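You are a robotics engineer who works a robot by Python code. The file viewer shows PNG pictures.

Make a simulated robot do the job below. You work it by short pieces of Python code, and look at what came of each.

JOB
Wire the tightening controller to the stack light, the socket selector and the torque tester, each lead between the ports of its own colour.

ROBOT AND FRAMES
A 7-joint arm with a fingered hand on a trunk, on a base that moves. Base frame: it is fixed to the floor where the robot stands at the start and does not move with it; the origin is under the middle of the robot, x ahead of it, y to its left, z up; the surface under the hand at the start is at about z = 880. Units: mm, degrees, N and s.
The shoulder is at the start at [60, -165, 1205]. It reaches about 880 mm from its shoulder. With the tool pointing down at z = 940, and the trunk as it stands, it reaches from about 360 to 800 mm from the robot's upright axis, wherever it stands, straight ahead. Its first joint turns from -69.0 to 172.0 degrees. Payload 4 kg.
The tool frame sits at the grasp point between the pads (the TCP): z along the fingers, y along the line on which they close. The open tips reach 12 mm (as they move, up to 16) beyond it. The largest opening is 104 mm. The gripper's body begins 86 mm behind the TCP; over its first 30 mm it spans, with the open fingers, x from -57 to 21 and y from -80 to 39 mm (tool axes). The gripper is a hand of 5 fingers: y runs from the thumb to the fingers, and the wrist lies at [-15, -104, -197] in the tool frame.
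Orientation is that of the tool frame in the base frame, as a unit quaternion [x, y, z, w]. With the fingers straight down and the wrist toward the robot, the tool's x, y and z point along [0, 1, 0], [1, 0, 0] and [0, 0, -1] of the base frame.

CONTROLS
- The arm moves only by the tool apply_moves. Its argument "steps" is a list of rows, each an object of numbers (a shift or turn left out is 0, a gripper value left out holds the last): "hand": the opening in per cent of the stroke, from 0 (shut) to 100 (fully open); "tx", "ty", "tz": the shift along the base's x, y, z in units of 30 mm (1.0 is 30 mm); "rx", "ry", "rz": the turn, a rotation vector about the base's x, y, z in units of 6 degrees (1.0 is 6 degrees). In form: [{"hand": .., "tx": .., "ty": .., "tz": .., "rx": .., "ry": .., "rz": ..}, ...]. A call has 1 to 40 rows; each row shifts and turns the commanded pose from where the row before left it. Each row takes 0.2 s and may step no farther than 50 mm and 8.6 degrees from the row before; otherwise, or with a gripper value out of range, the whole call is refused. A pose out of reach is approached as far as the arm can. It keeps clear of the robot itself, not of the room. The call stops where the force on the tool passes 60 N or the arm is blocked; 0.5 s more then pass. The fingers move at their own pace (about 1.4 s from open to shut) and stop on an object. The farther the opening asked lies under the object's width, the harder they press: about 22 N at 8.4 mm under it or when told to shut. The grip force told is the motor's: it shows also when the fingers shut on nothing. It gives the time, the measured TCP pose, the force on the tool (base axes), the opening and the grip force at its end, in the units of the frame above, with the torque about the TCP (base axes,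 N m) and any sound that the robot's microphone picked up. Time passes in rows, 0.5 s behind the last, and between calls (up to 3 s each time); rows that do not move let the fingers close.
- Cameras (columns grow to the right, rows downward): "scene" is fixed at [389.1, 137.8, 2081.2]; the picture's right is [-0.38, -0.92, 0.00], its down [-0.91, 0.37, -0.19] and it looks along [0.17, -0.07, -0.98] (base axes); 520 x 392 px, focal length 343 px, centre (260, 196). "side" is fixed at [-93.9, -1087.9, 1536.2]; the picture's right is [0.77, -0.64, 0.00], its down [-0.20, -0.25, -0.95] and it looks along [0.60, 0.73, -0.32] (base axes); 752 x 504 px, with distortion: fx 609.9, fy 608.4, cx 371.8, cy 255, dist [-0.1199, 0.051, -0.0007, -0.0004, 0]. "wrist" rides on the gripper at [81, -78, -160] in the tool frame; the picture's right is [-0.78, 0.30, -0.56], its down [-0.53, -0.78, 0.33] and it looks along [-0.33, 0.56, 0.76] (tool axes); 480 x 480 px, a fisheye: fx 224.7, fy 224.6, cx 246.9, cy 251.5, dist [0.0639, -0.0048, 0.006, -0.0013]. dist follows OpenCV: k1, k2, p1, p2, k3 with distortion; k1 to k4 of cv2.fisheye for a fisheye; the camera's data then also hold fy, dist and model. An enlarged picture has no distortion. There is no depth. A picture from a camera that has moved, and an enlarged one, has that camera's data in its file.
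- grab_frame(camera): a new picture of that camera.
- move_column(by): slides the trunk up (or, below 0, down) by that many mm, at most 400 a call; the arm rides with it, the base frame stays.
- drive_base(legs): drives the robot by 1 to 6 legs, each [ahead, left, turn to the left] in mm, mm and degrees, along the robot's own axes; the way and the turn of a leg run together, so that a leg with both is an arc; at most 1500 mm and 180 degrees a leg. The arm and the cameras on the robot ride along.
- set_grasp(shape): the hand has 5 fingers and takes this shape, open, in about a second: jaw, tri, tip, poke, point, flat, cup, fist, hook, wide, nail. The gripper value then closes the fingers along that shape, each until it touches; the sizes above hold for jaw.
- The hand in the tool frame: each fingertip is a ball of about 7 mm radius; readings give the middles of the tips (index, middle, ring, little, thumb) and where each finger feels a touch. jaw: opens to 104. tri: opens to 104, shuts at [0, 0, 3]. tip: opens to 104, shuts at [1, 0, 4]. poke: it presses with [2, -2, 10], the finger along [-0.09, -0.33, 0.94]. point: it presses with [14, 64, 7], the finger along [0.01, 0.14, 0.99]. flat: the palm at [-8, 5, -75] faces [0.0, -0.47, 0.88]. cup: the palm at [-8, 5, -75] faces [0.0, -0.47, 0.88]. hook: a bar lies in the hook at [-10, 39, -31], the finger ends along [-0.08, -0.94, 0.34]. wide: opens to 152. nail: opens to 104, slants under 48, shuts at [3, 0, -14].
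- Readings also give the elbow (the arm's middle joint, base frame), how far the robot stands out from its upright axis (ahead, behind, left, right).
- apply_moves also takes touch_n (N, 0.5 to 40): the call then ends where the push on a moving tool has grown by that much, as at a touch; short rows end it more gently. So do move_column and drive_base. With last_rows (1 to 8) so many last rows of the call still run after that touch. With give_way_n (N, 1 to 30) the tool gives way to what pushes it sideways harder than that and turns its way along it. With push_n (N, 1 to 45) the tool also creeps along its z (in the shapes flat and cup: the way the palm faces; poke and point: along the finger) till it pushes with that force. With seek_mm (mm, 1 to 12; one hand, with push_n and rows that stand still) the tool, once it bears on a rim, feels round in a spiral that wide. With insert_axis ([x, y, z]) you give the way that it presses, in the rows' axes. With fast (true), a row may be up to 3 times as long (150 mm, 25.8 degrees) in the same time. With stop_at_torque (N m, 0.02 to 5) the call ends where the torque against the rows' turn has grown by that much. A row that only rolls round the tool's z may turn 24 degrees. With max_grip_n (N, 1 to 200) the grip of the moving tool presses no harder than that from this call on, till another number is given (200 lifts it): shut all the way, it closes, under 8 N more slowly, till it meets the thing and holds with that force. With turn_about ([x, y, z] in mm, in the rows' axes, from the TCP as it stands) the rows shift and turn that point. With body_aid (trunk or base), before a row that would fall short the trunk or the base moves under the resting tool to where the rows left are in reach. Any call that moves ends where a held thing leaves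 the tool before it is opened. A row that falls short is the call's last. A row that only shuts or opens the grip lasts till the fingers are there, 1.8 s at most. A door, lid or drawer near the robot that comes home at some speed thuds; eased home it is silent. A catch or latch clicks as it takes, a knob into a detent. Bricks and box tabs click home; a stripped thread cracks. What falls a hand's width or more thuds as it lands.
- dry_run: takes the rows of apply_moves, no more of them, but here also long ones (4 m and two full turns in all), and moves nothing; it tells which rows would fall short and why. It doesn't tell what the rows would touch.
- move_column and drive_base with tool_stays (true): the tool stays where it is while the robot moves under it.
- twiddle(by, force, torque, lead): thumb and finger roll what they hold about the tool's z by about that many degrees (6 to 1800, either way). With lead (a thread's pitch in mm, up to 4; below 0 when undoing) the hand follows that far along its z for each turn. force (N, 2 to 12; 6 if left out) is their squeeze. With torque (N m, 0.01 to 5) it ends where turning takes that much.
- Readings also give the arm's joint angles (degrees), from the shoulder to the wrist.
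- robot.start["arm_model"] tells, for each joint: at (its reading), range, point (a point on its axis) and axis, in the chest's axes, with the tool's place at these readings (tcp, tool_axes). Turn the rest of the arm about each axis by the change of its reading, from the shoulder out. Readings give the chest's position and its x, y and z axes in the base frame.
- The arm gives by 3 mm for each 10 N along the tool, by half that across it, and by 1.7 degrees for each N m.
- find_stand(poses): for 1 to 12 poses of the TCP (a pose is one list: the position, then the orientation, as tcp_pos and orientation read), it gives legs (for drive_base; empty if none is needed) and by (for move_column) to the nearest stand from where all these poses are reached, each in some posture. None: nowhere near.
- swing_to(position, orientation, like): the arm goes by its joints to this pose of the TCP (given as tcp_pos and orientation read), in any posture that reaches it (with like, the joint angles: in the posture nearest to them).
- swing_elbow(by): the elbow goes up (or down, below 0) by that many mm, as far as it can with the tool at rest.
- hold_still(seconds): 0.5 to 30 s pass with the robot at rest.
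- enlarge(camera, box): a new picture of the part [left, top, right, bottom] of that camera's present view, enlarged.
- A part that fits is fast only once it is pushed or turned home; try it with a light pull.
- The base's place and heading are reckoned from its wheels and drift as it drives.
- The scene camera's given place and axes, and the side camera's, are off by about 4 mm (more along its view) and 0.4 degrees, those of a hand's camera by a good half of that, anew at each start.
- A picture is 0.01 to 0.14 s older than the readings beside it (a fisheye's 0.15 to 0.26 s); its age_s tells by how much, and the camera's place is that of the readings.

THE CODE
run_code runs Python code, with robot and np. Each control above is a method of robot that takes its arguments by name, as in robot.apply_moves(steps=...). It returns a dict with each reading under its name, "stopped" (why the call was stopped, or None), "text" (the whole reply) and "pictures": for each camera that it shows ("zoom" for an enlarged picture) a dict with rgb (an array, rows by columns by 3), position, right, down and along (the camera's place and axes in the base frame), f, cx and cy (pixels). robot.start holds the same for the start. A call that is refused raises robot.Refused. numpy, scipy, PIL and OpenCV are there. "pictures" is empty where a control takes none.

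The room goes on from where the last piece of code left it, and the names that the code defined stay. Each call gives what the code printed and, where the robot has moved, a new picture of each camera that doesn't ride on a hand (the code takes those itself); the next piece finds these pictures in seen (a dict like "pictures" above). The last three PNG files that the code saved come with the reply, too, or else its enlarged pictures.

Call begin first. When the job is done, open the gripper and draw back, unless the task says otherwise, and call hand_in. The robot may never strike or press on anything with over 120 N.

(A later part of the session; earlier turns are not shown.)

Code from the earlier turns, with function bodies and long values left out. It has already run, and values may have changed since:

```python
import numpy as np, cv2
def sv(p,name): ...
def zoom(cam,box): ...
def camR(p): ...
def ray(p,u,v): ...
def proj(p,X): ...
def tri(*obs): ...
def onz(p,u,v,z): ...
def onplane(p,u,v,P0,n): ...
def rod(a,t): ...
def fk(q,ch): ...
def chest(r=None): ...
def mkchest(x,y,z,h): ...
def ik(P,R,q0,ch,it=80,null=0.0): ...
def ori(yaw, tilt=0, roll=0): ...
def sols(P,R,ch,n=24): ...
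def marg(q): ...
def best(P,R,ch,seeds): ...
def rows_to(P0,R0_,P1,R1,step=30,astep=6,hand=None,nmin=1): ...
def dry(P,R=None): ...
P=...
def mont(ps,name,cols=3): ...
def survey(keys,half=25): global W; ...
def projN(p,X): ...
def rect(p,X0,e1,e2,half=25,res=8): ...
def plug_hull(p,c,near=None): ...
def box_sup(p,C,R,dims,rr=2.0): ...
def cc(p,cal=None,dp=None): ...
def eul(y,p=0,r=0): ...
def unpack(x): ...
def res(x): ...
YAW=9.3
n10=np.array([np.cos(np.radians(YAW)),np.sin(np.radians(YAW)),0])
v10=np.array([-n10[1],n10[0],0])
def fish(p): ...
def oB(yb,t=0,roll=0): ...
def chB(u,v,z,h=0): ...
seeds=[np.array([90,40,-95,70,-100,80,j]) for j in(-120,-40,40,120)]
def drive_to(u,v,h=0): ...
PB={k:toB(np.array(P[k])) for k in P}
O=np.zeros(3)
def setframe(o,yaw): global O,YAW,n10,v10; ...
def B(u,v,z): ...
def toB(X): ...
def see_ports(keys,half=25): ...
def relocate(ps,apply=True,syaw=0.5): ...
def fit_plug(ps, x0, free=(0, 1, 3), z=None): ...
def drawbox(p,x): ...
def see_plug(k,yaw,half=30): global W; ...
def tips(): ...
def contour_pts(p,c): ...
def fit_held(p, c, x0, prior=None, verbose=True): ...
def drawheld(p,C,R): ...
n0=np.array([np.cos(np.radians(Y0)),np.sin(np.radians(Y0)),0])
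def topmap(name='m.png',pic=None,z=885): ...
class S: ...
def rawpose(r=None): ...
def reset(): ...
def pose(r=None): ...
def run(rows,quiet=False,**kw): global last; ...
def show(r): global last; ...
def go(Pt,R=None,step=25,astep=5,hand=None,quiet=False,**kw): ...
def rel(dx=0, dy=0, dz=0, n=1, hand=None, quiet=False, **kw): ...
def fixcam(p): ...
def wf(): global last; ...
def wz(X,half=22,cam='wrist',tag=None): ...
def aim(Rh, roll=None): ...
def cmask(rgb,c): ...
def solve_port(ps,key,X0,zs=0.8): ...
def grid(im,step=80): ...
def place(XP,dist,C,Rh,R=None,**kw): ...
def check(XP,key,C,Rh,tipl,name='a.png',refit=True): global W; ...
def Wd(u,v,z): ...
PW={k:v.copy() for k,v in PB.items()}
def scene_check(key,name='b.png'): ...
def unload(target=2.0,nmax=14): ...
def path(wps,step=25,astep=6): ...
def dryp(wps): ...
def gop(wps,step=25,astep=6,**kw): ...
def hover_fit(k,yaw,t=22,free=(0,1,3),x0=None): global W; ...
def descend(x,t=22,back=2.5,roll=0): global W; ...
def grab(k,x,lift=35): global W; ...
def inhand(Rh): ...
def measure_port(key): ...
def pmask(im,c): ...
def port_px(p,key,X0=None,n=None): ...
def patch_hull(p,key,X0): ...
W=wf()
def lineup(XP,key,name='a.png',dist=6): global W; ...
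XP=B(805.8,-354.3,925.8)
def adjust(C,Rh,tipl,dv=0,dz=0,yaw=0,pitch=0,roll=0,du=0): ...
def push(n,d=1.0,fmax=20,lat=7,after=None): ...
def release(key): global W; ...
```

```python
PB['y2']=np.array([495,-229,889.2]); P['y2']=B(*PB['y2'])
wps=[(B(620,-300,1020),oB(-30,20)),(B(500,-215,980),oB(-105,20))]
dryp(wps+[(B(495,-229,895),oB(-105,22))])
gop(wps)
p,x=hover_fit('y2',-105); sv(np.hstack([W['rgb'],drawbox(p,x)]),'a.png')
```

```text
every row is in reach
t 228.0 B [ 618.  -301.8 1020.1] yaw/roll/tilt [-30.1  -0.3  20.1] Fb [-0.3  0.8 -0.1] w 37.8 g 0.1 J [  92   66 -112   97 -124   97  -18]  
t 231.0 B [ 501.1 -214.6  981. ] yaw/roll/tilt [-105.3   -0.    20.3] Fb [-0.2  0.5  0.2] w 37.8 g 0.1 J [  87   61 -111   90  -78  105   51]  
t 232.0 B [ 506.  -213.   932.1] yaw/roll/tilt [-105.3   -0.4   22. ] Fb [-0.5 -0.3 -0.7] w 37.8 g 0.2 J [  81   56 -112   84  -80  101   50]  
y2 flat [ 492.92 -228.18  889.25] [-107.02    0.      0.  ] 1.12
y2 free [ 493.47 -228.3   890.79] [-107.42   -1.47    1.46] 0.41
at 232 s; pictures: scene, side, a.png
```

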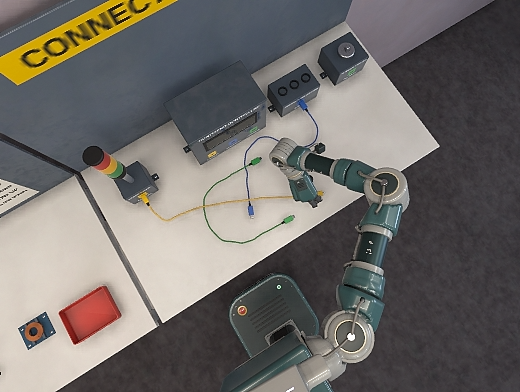

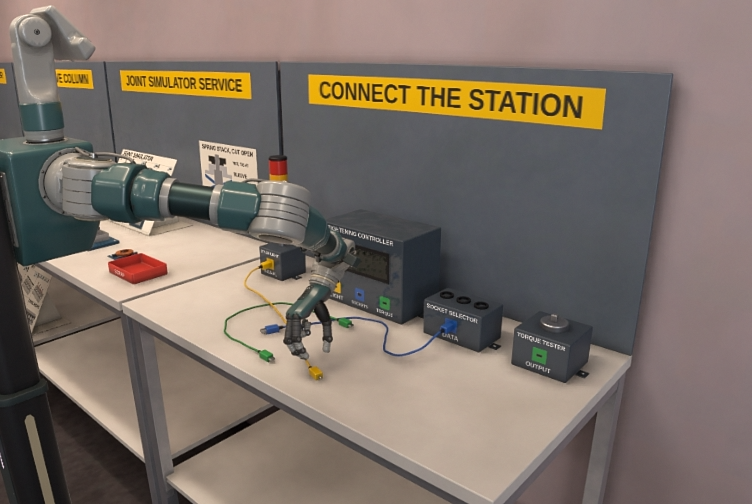

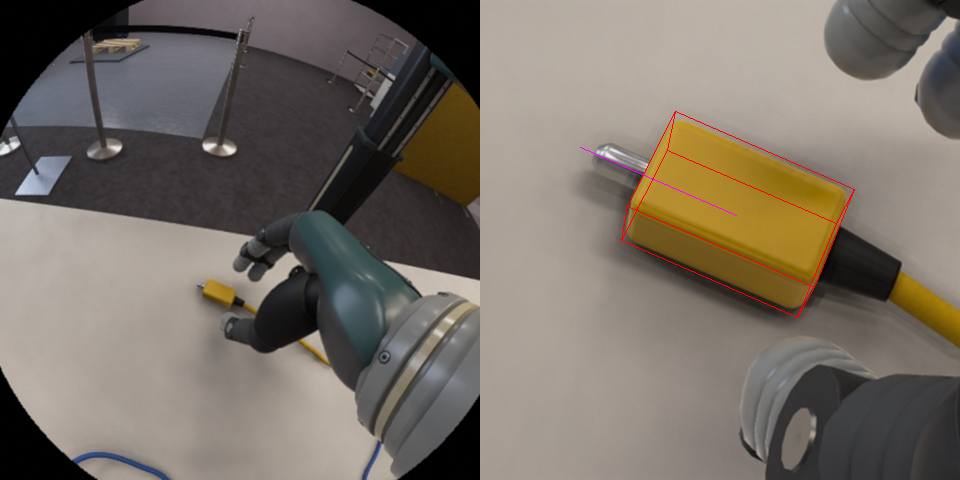

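```python
G=descend(x,t=23,back=3)
C,Rh=grab('y2',x)
```

```text
t 233.2 B [ 495.2 -224.6  917.9] yaw/roll/tilt [-107.1    0.2   23. ] Fb [ 0.2  0.2 -0.5] w 35.3 g 0.0 J [  80   57 -113   84  -80   99   51]  
t 234.3 B [ 496.6 -223.4  899.9] yaw/roll/tilt [-107.1   -0.    23. ] Fb [-0.2  0.2 -0.4] w 35.3 g 0.0 J [  78   56 -113   82  -81   97   50]  
t 236.3 B [ 495.8 -223.2  895.1] yaw/roll/tilt [-107.1   -0.    23. ] Fb [0.3 1.1 0.5] w 35.1 g 0.0 J [  77   56 -113   81  -81   97   50] STOP stopped in row 8: the force on the tool changed by as much as was asked; the commanded pos 
G [ 494.2 -224.   895.5]
[[8.1, 25.4, 4.2], [-8.0, 24.9, 4.3], [-25.3, -7.6, -54.7], [-35.9, -7.1, -61.8], [0.1, -24.6, 3.2]] [None, [-11.6, 23.0, 12.0], None, None, None]
before [1.22 0.79 6.83] 0.6
t 239.8 B [ 493.6 -223.9  895.7] yaw/roll/tilt [-107.1   -0.1   23.1] Fb [0.2 0.1 0.6] w 15.0 g 21.8 J [  77   56 -113   81  -81   97   50]  
[[7.9, 15.0, 3.7], [-9.6, 14.5, 3.3], [-25.0, -6.5, -56.3], [-35.9, -7.9, -62.8], [0.0, -14.4, 2.2]] [[9.4, 9.7, 3.9], [-9.3, 8.0, 5.1], None, None, [0.3, -9.8, 3.1]]
held [0.14 1.66 6.88] rot [1.07 1.18 1.93] rms 1.61
t 241.8 B [ 495.2 -224.2  929.8] yaw/roll/tilt [-107.1    0.1   22.9] Fb [-1.1 -0.2 -0.2] w 13.7 g 15.6 J [  81   58 -112   85  -80  101   51]  
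[[9.0, 14.2, 3.9], [-9.1, 14.2, 3.8], [-24.1, -4.3, -65.0], [-37.3, -6.4, -71.7], [-0.3, -13.5, 3.1]] [[8.3, 10.3, 4.0], [-9.5, 8.5, 4.3], None, None, [-0.7, -8.7, 2.1]]
held [-0.32  1.88  7.87] rot [ 2.58 -0.24  0.65] rms 1.69
hand yaw/roll/tilt for a level plug [ 1.3 -4.4 22.6]
at 242 s; pictures: scene, side, a.png
```

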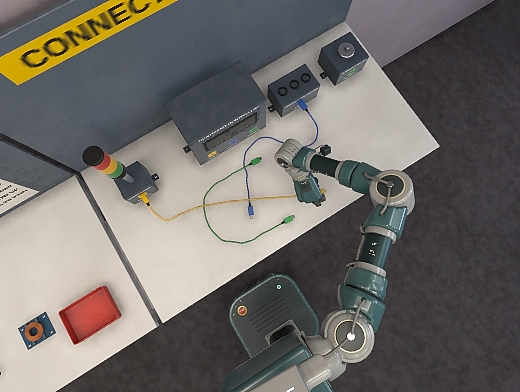

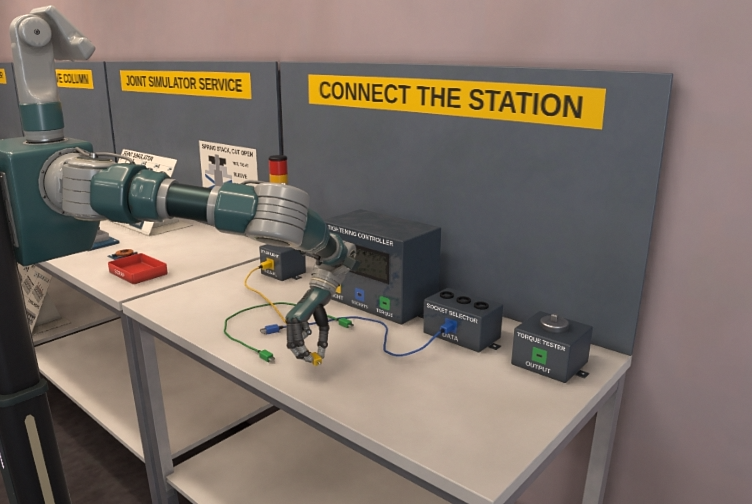

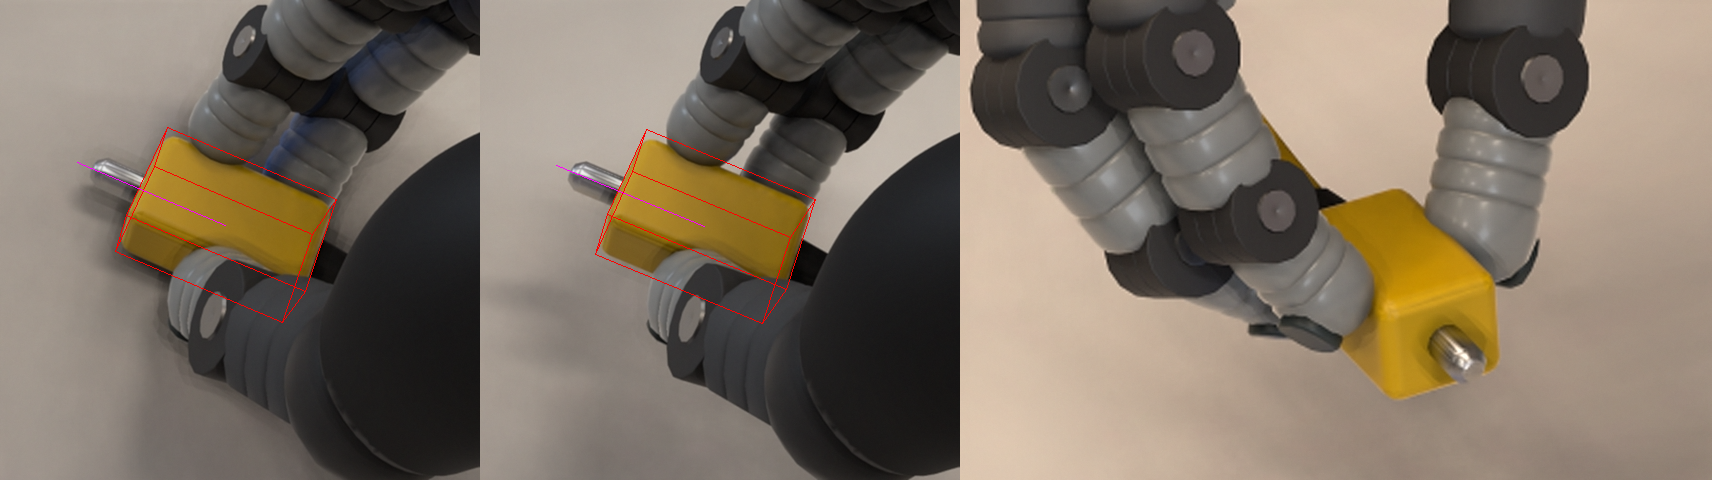

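```python
r=robot.hold_still(seconds=3); show(r); tips()
W=wf(); p2=wz(pose()[0],45,tag='y2'); C2,Rh2=fit_held(p2,'y',(C,Rh)); inhand(Rh2)
sv(np.hstack([drawheld(p2,C2,Rh2),wz(pose()[0],15,'side')['rgb'][:480]]),'a.png')
```

```text
t 245.3 B [ 495.1 -224.4  929.5] yaw/roll/tilt [-107.1   -0.1   22.9] Fb [-0.3 -0.1 -0.3] w 13.7 g 15.6 J [  81   58 -112   85  -80  101   51]  
[[9.0, 14.2, 3.9], [-9.1, 14.2, 3.8], [-24.1, -4.3, -65.0], [-37.3, -6.4, -71.7], [-0.3, -13.5, 3.1]] [[9.0, 10.2, 4.9], [-9.1, 8.9, 4.5], None, None, [0.0, -9.3, 3.0]]
held [-0.38  1.95  8.  ] rot [0.77 0.13 0.48] rms 1.72
hand yaw/roll/tilt for a level plug [ 1.5 -5.3 22.5]
at 246 s; pictures: scene, side, a.png
```

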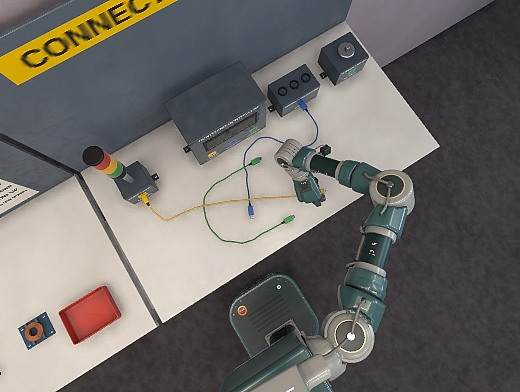

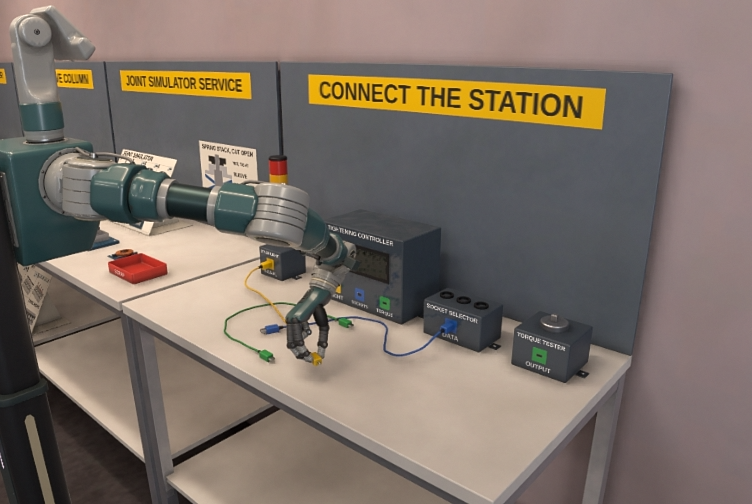

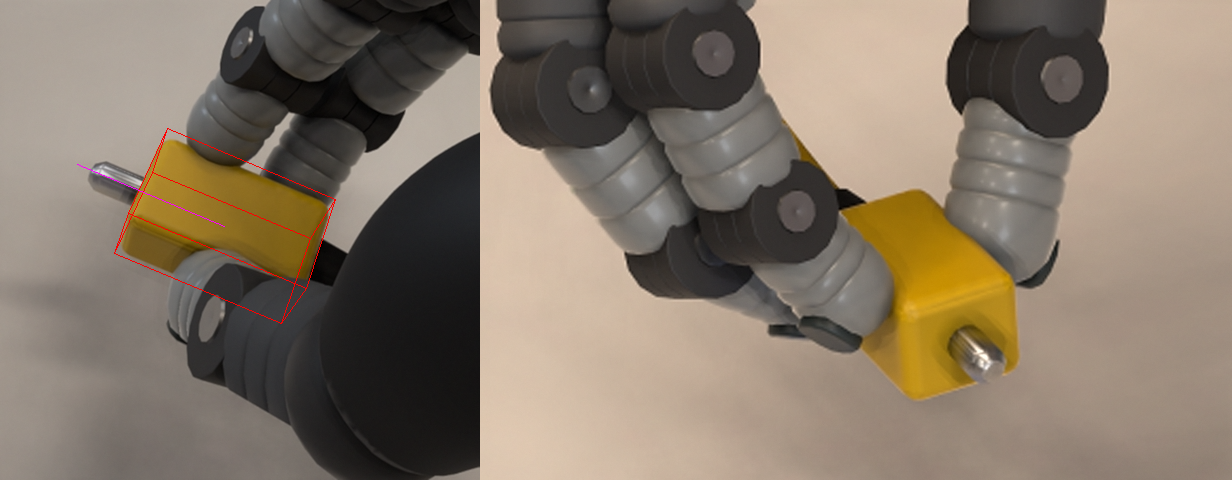

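```python
C,Rh=C2,Rh2; Ri=oB(1,23,0)
wps=[(B(520,-150,1010),oB(-80,20)),(B(570,-30,1030),oB(-35,20)),(B(680,16,975),Ri)]
dryp(wps+[(B(790,16,932),Ri)])
r=gop(wps,step=15,astep=4); tips()
W=wf(); p2=wz(pose()[0],45,tag='y2'); C,Rh=fit_held(p2,'y',(C,Rh)); inhand(Rh)
sv(np.hstack([W['rgb'],drawheld(p2,C,Rh)]),'a.png')
```

```text
every row is in reach
t 247.9 B [ 520.6 -148.4 1007.9] yaw/roll/tilt [-80.   -0.4  19.9] Fb [-0.2  0.2 -0.9] w 13.7 g 15.1 J [  91   52 -114  100  -84  108   45]  
t 250.6 B [ 570.1  -30.2 1029.4] yaw/roll/tilt [-34.8  -0.2  20.1] Fb [-0.3  0.4 -0.2] w 13.7 g 15.9 J [  98   33 -120  110  -95  105   28]  
t 253.0 B [681.3  16.7 973.3] yaw/roll/tilt [ 0.8  0.5 23.3] Fb [ 0.2 -1.4  0.3] w 13.7 g 15.1 J [  95   24 -126   99 -120   88    0]  
[[7.7, 14.2, 2.9], [-9.1, 13.3, 2.6], [-25.6, -3.8, -66.3], [-37.3, -6.4, -71.7], [-1.6, -14.0, 2.6]] [[8.1, 8.9, 3.9], [-8.5, 8.4, 2.5], None, None, [-0.7, -9.1, 2.8]]
held [-1.09  1.47  8.24] rot [-5.5  -0.28 -2.22] rms 1.65
hand yaw/roll/tilt for a level plug [ 1.6  0.7 22.8]
at 254 s; pictures: scene, side, a.png
```

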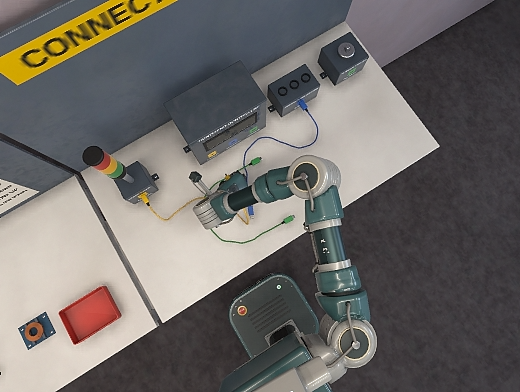

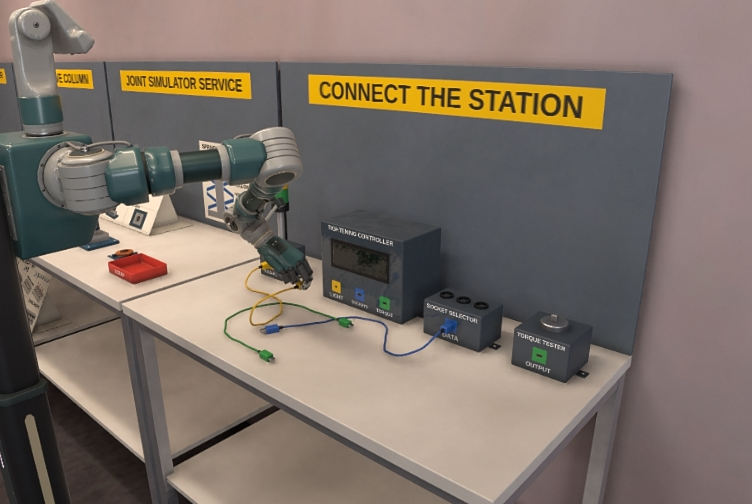

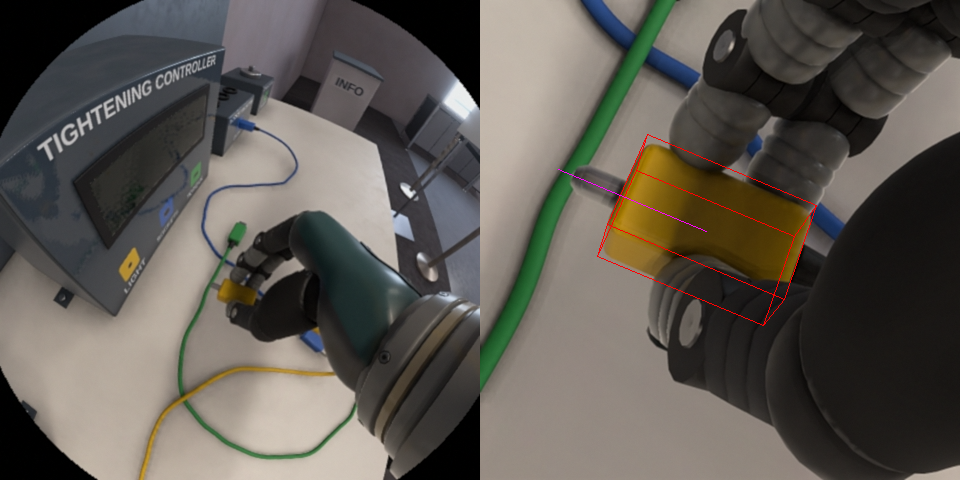

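```python
PW['Yc']=np.array([807.2,16,926.]);PW['Bc']=np.array([807.2,-69.1,926.]);PW['Gc']=np.array([807.2,-154.2,926.]);PW['Gt']=np.array([805,-577.7,926.])
def measure_port(key):
    ps=[]
    u,v,z=PB[key]
    for d in [(-127,0,45),(-105,-25,45),(-85,15,20),(-65,0,12)]:
        go(B(u+d[0],v+d[1],z+d[2]),step=12,quiet=True); ps+=survey([key],30)
    XP,dy=solve_port(ps,key,P[key]); XP2,_=solve_port(ps,key,XP,zs=10)
    return XP,ps
XP,ps=measure_port('Yc')
ph=wz(pose()[0]+n10*6,42,tag='y2'); C,Rh=fit_held(ph,'y',(C,Rh),prior=[1,1,1]); inhand(Rh)
Ri=oB(1.3,23,0)
place(XP,15.9+9.5+16,C,Rh,Ri,step=8,touch_n=3)
place(XP,15.9+9.5+7,C,Rh,Ri,step=3,touch_n=3)
lineup(XP,'Yc')
tp,tR=pose(); sv(wz(tp+tR@[81,-78,-160],30,'side'),'b.png')
```

```text
Yc bench [805.06  17.   925.17] yaw 0.31 size 32.31 cost 11.4 [array([32.5, 33. ]), array([31.9, 32.5]), array([31.8, 32.6]), array([31.9, 33. ])]
Yc bench [806.5   15.19 920.69] yaw 0.29 size 32.92 cost 8.6 [array([32.9, 33.5]), array([32.4, 33.1]), array([32.4, 33.1]), array([32.8, 33.9])]
held [-0.92  1.07  7.54] rot [-0.72 -0.99 -0.44] rms 1.65
hand yaw/roll/tilt for a level plug [ 1.4  1.5 23.7]
t 261.0 B [761.4  17.3 931.6] yaw/roll/tilt [ 1.3 -0.2 23.3] Fb [-0.   0.3 -0.1] w 13.7 g 16.0 J [  88   17 -126   76 -120   80  -11]  
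t 262.1 B [770.5  16.7 932.3] yaw/roll/tilt [ 1.3 -0.1 23.3] Fb [ 0.9 -0.6 -0.4] w 13.9 g 15.3 J [  87   17 -125   74 -120   80  -12]  
slopes dv/dz: wrist 0.41 scene 0.04; du/dz: wrist -0.14 scene -0.35; 16 px/mm
at 263 s; pictures: scene, side, a.png, b.png
```

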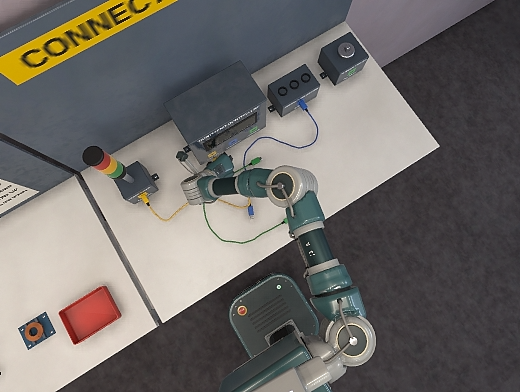

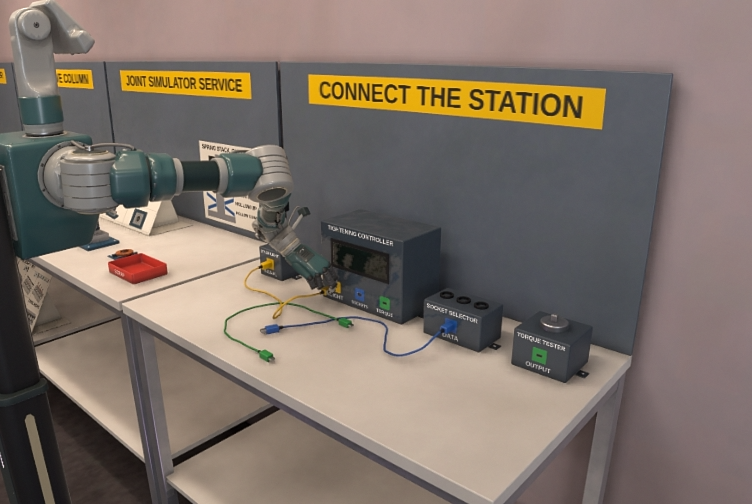

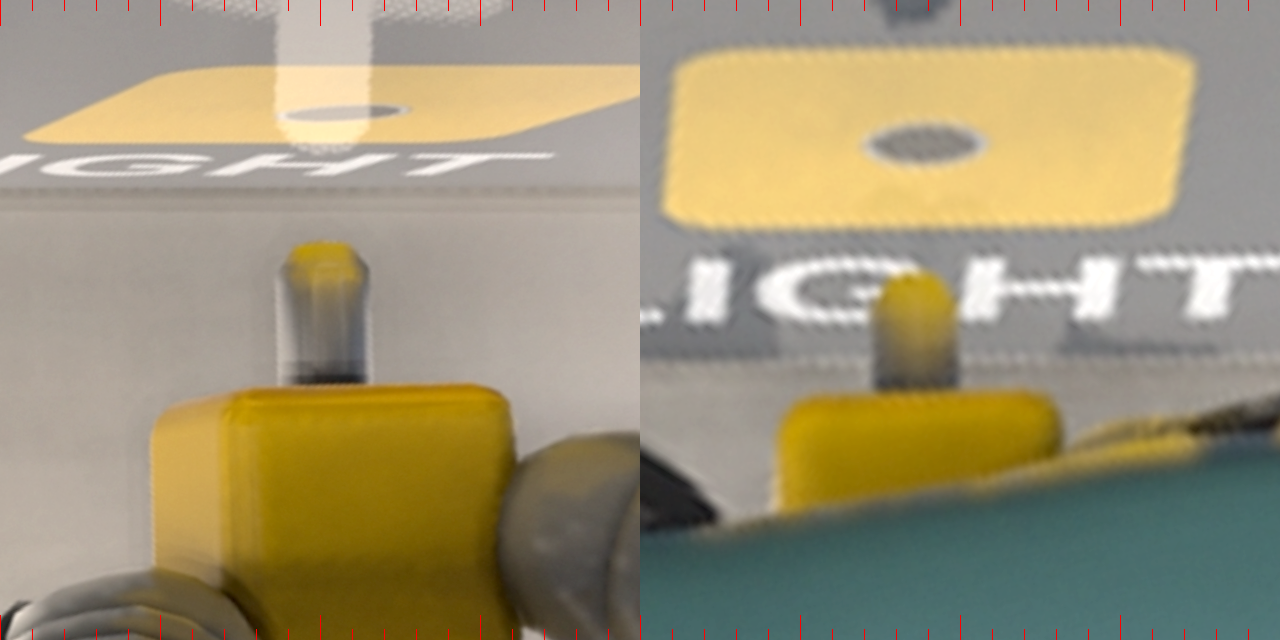

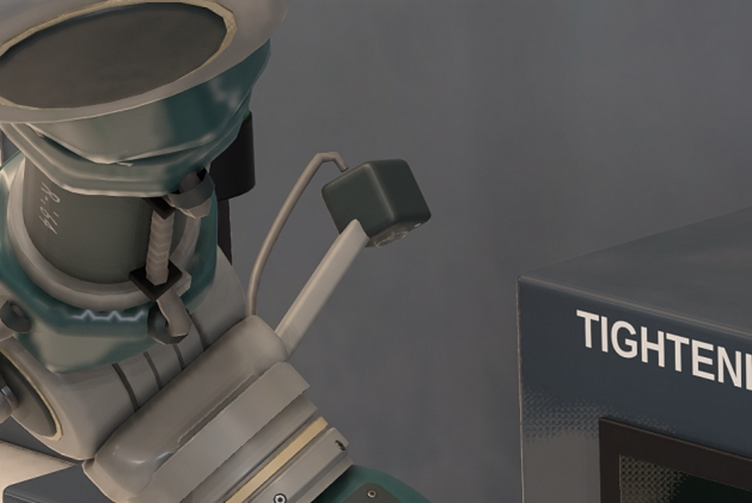

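```python
rel(4,-0.55,2.0,n=3)
XP=XP+[0,0,0.8]
lineup(XP,'Yc')
```

```text
t 263.4 B [773.2  17.8 934.7] yaw/roll/tilt [ 1.3 -0.1 23.3] Fb [-0.5  0.7  0.4] w 14.5 g 15.8 J [  87   17 -125   73 -120   80  -13]  
slopes dv/dz: wrist 0.41 scene 0.04; du/dz: wrist -0.12 scene -0.35; 16 px/mm
at 264 s; pictures: scene, side, a.png
```

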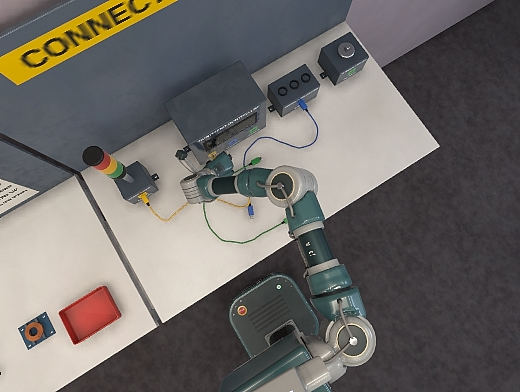

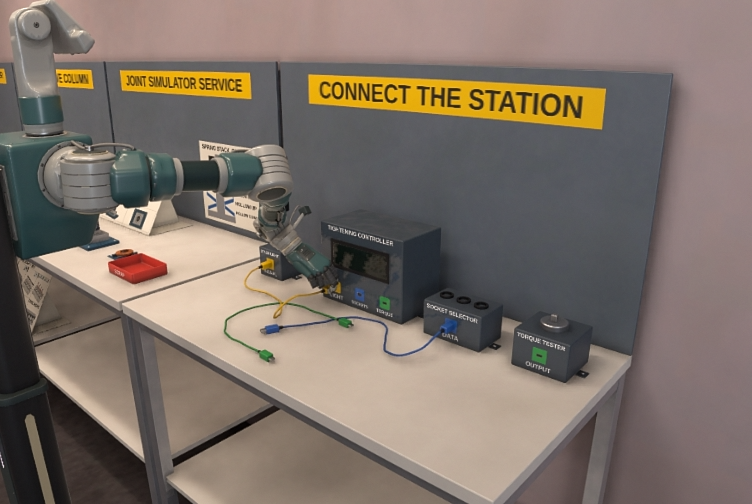

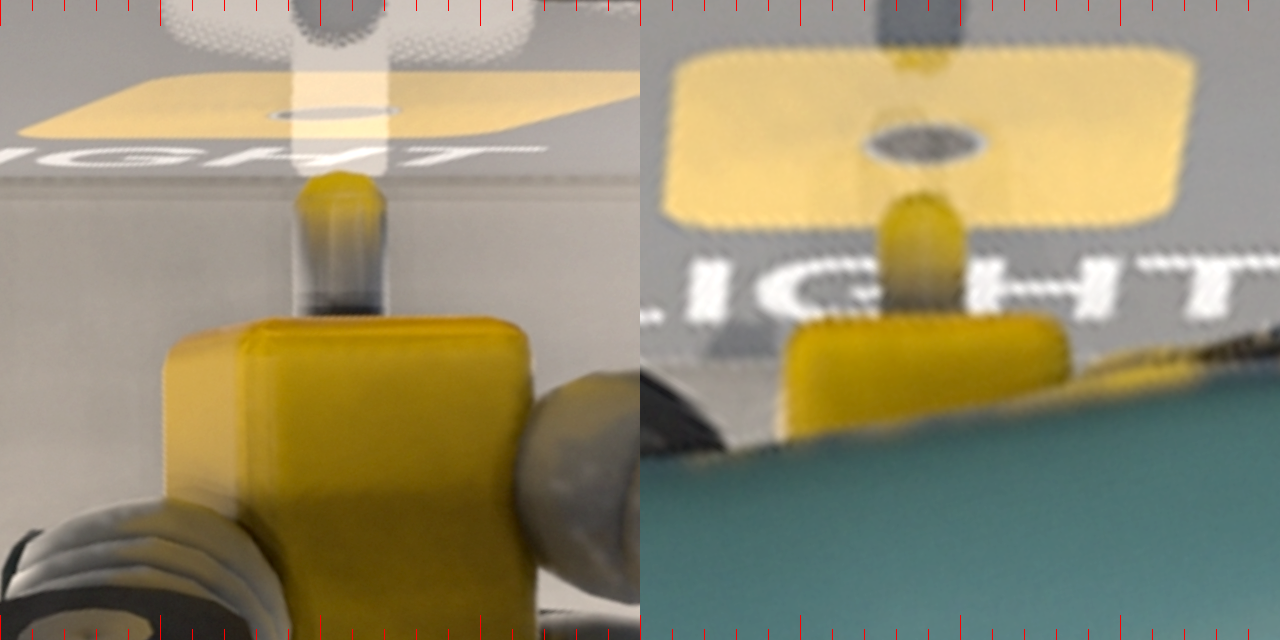

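```python
rel(0,-0.1,-0.8,quiet=True)
push(8,1.5,7); tips()
lineup(XP,'Yc')
```

```text
0 [776.4  15.9 932.3] F [-0.1 -0.2 -0.4] T [-0.02, -0.03, -0.02] w 14.5 []
1 [777.1  16.8 932.7] F [-0.  -0.2 -0.1] T [0.02, -0.02, -0.02] w 14.5 []
2 [777.1  16.6 933.3] F [-0.5  0.2 -0.2] T [-0.03, 0.06, 0.01] w 14.5 []
3 [779.3  17.2 935.6] F [-2.2  0.4 -0.4] T [0.0, 0.0, 0.01] w 13.6 []
4 [779.7  17.3 933.8] F [-3.9  0.5  0.7] T [-0.01, 0.03, 0.04] w 13.3 []
5 [781.2  16.4 934.8] F [-4.8  0.8  0.4] T [-0.02, 0.01, 0.02] w 13.3 []
6 [781.7  16.3 934.6] F [-6.2  0.8  1.1] T [0.0, 0.07, 0.02] w 13.3 []
7 [783.9  16.1 934.2] F [-8.8  0.4  2.3] T [-0.04, 0.02, 0.06] w 13.3 []
[[7.7, 12.6, 2.6], [-8.6, 13.5, 2.2], [-25.6, -3.8, -66.3], [-37.3, -6.4, -71.7], [-1.1, -14.0, 2.8]] [[8.2, 8.5, 3.0], [-9.0, 9.3, 2.1], None, None, [-0.7, -9.0, 3.1]]
slopes dv/dz: wrist 0.40 scene 0.04; du/dz: wrist -0.06 scene -0.35; 16 px/mm
at 272 s; pictures: scene, side, a.png
```

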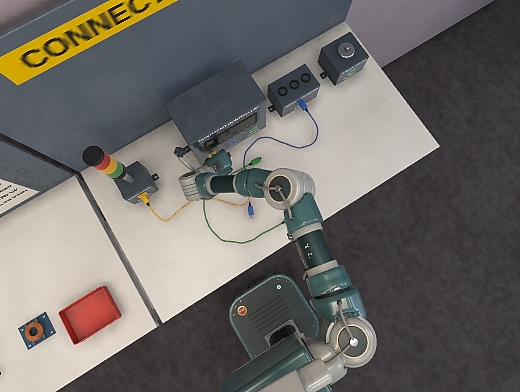

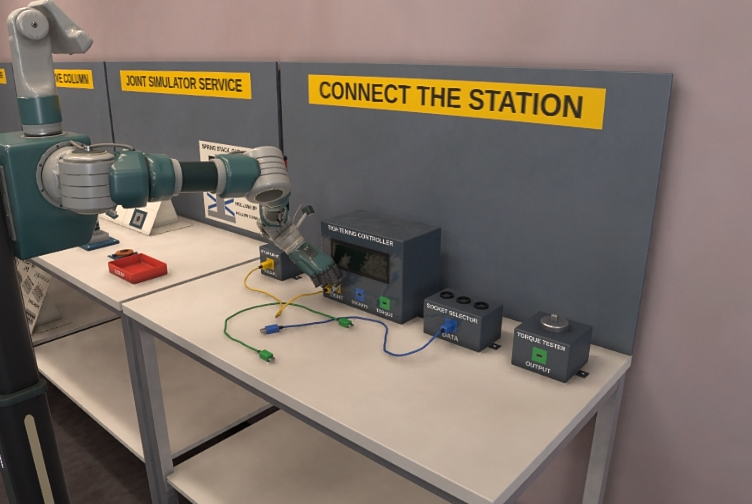

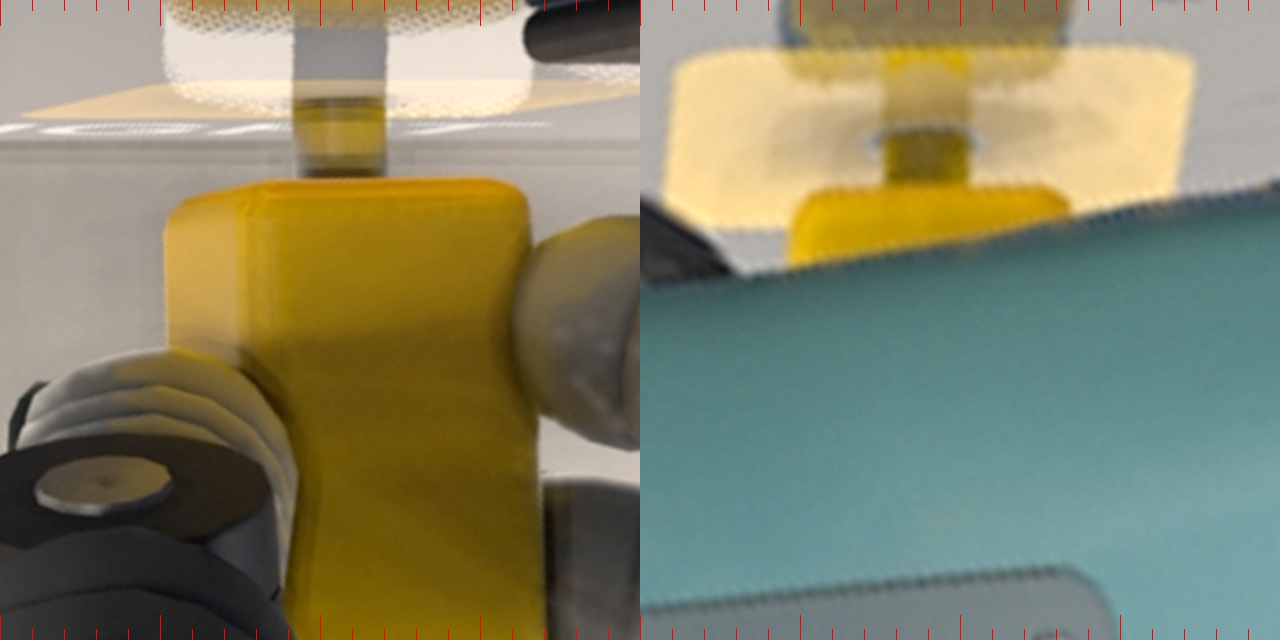

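```python
push(10,1.2,18,after=2); tips()
lineup(XP,'Yc')
```

```text
0 [783.3  16.7 933.6] F [-9.6  0.1  1.7] T [-0.01, 0.05, 0.03] w 13.3 []
1 [783.8  16.6 933.5] F [-10.7   0.1   1.7] T [0.01, 0.04, 0.03] w 13.3 []
2 [784.4  16.7 933.1] F [-12.1  -0.8   2.1] T [-0.01, 0.07, 0.01] w 13.3 []
3 [783.5  16.4 933.7] F [-13.7  -0.4   2.6] T [-0.04, 0.03, 0.04] w 13.4 []
4 [787.3  17.1 934.3] F [-9.9 -0.2  1.2] T [-0.04, 0.06, 0.02] w 13.5 ['heard: snap']
5 [788.2  15.6 932.8] F [-12.4  -0.2   2. ] T [-0.01, 0.04, 0.01] w 13.8 []
6 [788.3  15.6 932.9] F [-13.8  -0.1   2. ] T [0.02, 0.07, -0.03] w 13.9 []
[[9.0, 12.3, 3.7], [-8.9, 12.9, 3.1], [-25.6, -3.8, -66.3], [-37.3, -6.4, -71.7], [-1.1, -13.6, 3.0]] [[9.3, 9.2, 3.2], [-8.8, 9.3, 2.7], None, None, [-0.9, -9.4, 3.6]]
slopes dv/dz: wrist 0.40 scene 0.04; du/dz: wrist -0.04 scene -0.35; 16 px/mm
at 278 s; pictures: scene, side, a.png
```

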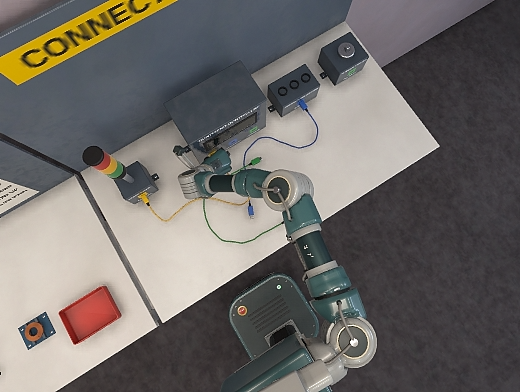

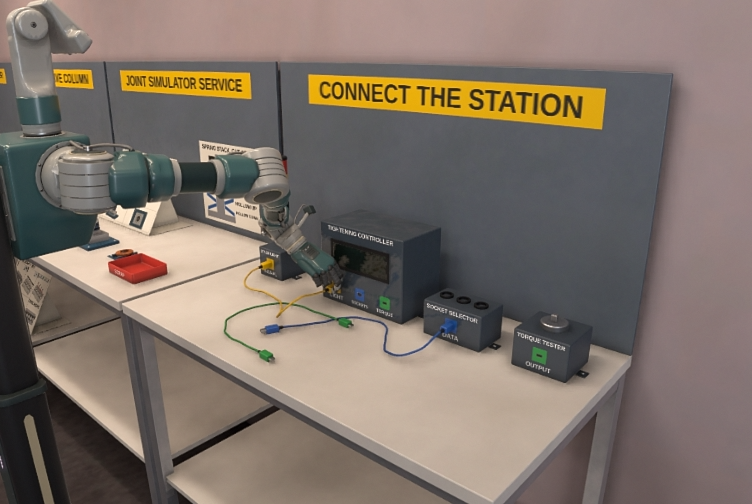

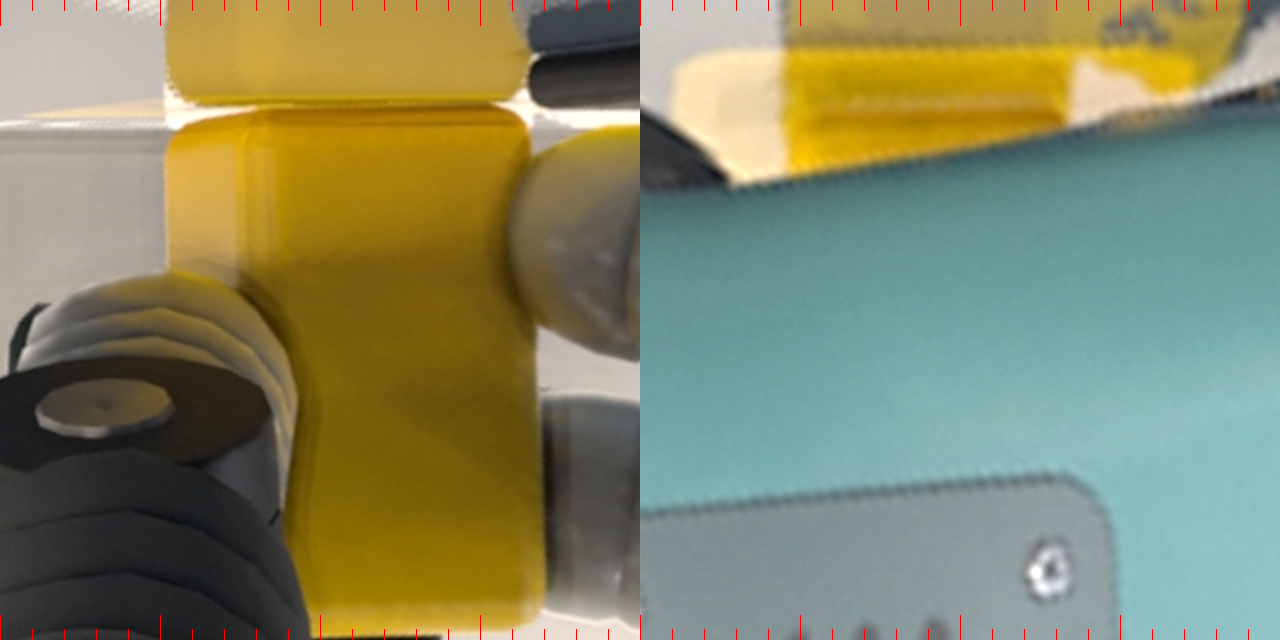

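```python
def release(key):
    global W
    unload(2.0)
    push(1,1.5)
    rel(hand=22,quiet=True); rel(hand=38); reset()
    rel(-14,0,24,n=4,touch_n=4); rel(-6,0,20,n=2,quiet=True)
    W=wf(); pa=wz(XP-n10*16,30,tag=key+' in'); i1,_=rect(cc(pa),XP-n10*12,-v10,-n10,20,12)
    rel(-60,0,30,n=3)
    W=wf(); pb=wz(XP-n10*16,30,tag=key+' in')
    sv(np.hstack([grid(i1,24),pb['rgb'],wz(Wd(*PW[key])-n0*12,14,'side')['rgb'][:480]]),'a.png')
release('Yc')
r=go(B(620,-330,1100),oB(0,15))
topmap()
```

```text
[788.   15.8 932.8] [-11.7  -0.3   1.2] None
[786.9  17.2 933.3] [-8.6  0.3  0.5] None
[786.6  17.3 933.3] [-6.6  0.3  0.1] None
[786.3  17.  932.1] [-1.8 -0.6 -0.7] None
[786.   16.9 932. ] [ 0.9  1.2 -1.6] None
[785.9  16.8 932. ] [ 1.9  1.6 -0.8] None
[785.2  15.9 932.9] [ 3.8  2.  -1.5] None
0 [785.6  15.7 933.4] F [ 2.8  1.6 -1.9] T [-0.01, 0.02, 0.06] w 13.0 []
t 286.0 B [784.7  17.1 934.2] yaw/roll/tilt [ 1.2 -0.1 23.3] Fb [-0.3  0.8 -0.8] w 37.7 g 0.0 J [  87   16 -125   70 -120   79  -15]  
t 287.6 B [769.5  17.5 957.9] yaw/roll/tilt [ 1.2 -0.2 23.3] Fb [ 0.4  0.1 -0.6] w 37.8 g 0.0 J [  90   18 -124   76 -119   82  -13]  
t 290.1 B [ 705.7   15.3 1008.9] yaw/roll/tilt [ 1.2 -0.1 23.4] Fb [-0.9 -0.3 -0.4] w 37.8 g 0.0 J [  97   25 -124   97 -118   90   -5]  
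t 294.1 B [ 619.3 -329.8 1099.3] yaw/roll/tilt [ 0.2  0.1 15. ] Fb [-0.8 -0.2 -0.4] w 37.8 g 0.1 J [ 114   79 -121  104 -127   86  -57]
at 294 s; pictures: scene, side, a.png, m.png
```

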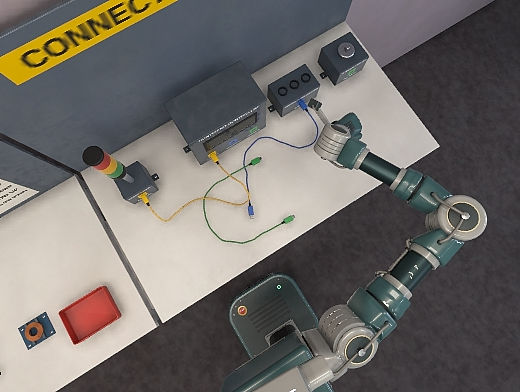

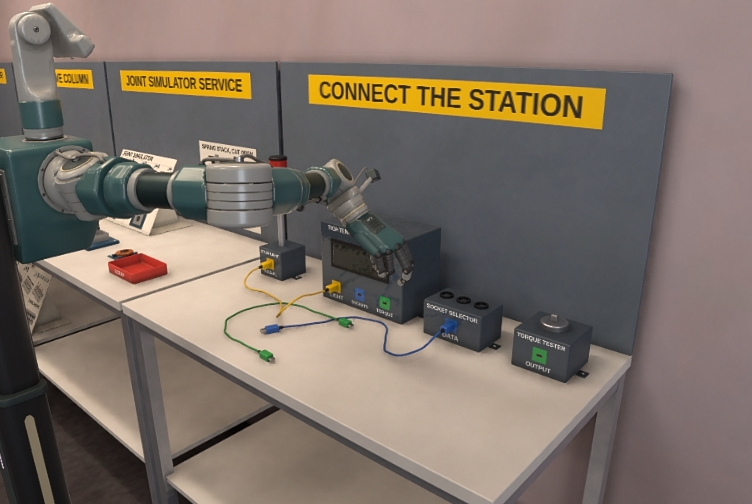

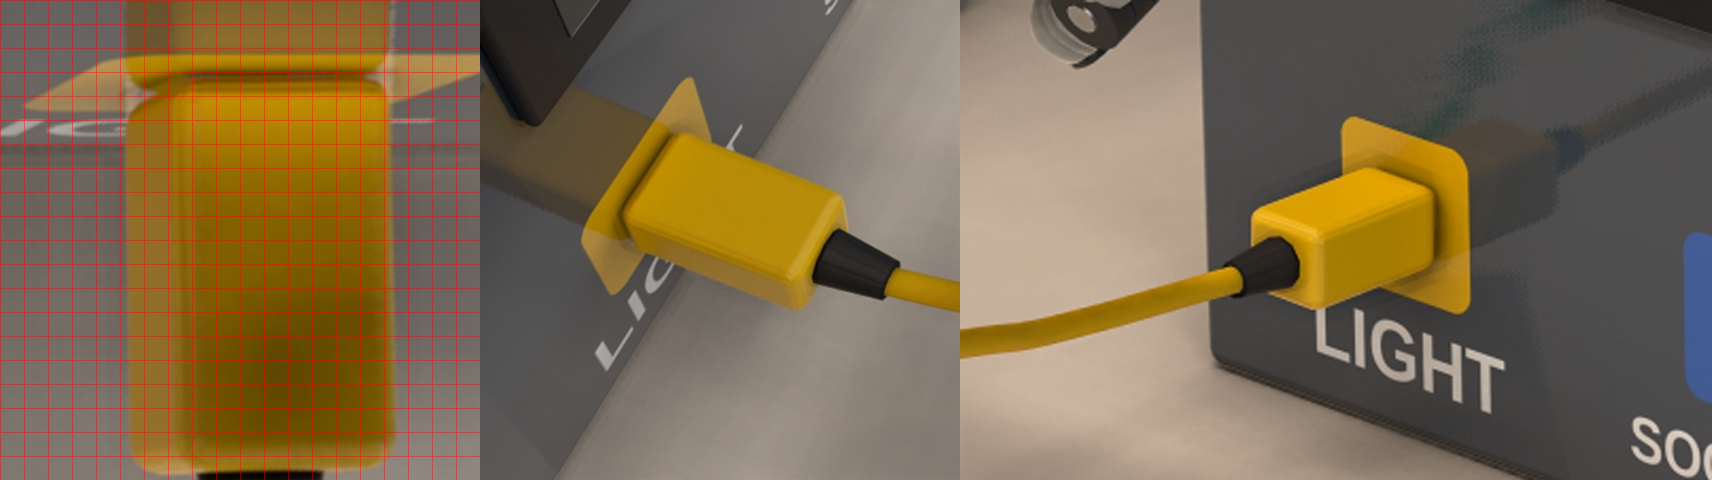

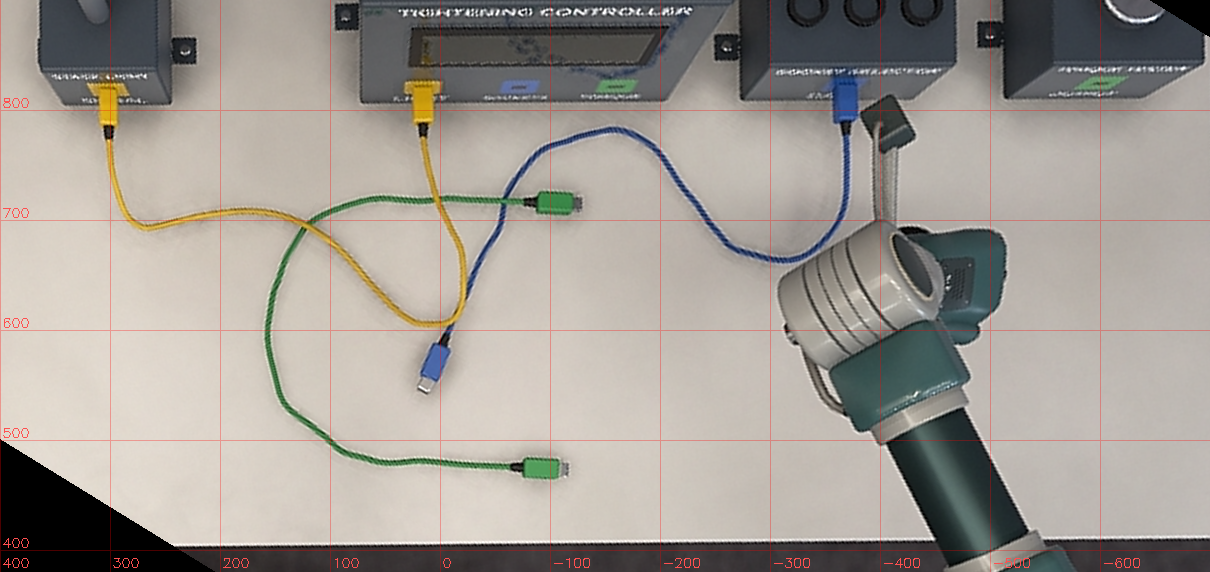

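```python
ch=chest()
for X,yb in [((570,-230),-122),((570,-230),-100),((600,-230),-110),((550,-220),-110)]:
    q=best(B(*X,895),oB(yb,23),ch,seeds); print(X,yb,None if q is None else (q.round(0),marg(q).round(0),toB(fk(q,ch)[2][5]).round(0)))
wps=[(B(640,-200,1020),oB(50,5)),(B(690,-110,970),oB(86.5,0))]
dryp(wps+[(B(714,-104,893),oB(86.5,0))])
gop(wps)
PB['g1']=np.array([714.4,-104.4,889.2]); P['g1']=B(*PB['g1'])
go(P['g1']+B(0,-15,45)-O,oB(86.5,0))
p,x=see_plug('g1',-93.5,36); sv(np.hstack([W['rgb'],drawbox(p,x)]),'a.png')
```

```text
(570, -230) -122 (array([  72.,   42., -106.,   48.,  -74.,  103.,   44.]), np.float64(12.0), array([ 707., -208., 1071.]))
(570, -230) -100 (array([  75.,   44., -110.,   61.,  -85.,  101.,   35.]), np.float64(14.0), array([ 689., -159., 1071.]))
(600, -230) -110 (array([  73.,   36., -107.,   42.,  -80.,  104.,   33.]), np.float64(11.0), array([ 729., -180., 1071.]))
(550, -220) -110 (array([  74.,   46., -108.,   63.,  -80.,  101.,   44.]), np.float64(14.0), array([ 679., -170., 1071.]))
every row is in reach
t 296.8 B [ 639.6 -199.7 1019.7] yaw/roll/tilt [50.2  0.3  5.2] Fb [ 1.2 -0.2 -0.5] w 37.8 g 0.0 J [ 104   74 -124  112 -134   62  -84]  
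t 298.7 B [ 690.7 -111.   970.9] yaw/roll/tilt [86.6 -0.1 -0.2] Fb [-0.2 -0.3  0. ] w 37.8 g 0.1 J [  96   61 -123  102 -134   42 -109]  
t 299.5 B [ 713.5 -121.7  935.6] yaw/roll/tilt [86.4  0.1 -0.1] Fb [-0.7  0.3 -0.4] w 37.8 g 0.1 J [  91   56 -123   94 -134   36 -109]  
g1 bench [ 714.18 -102.62  889.25] yaw -93.2 rms 0.93
at 300 s; pictures: scene, side, a.png
```

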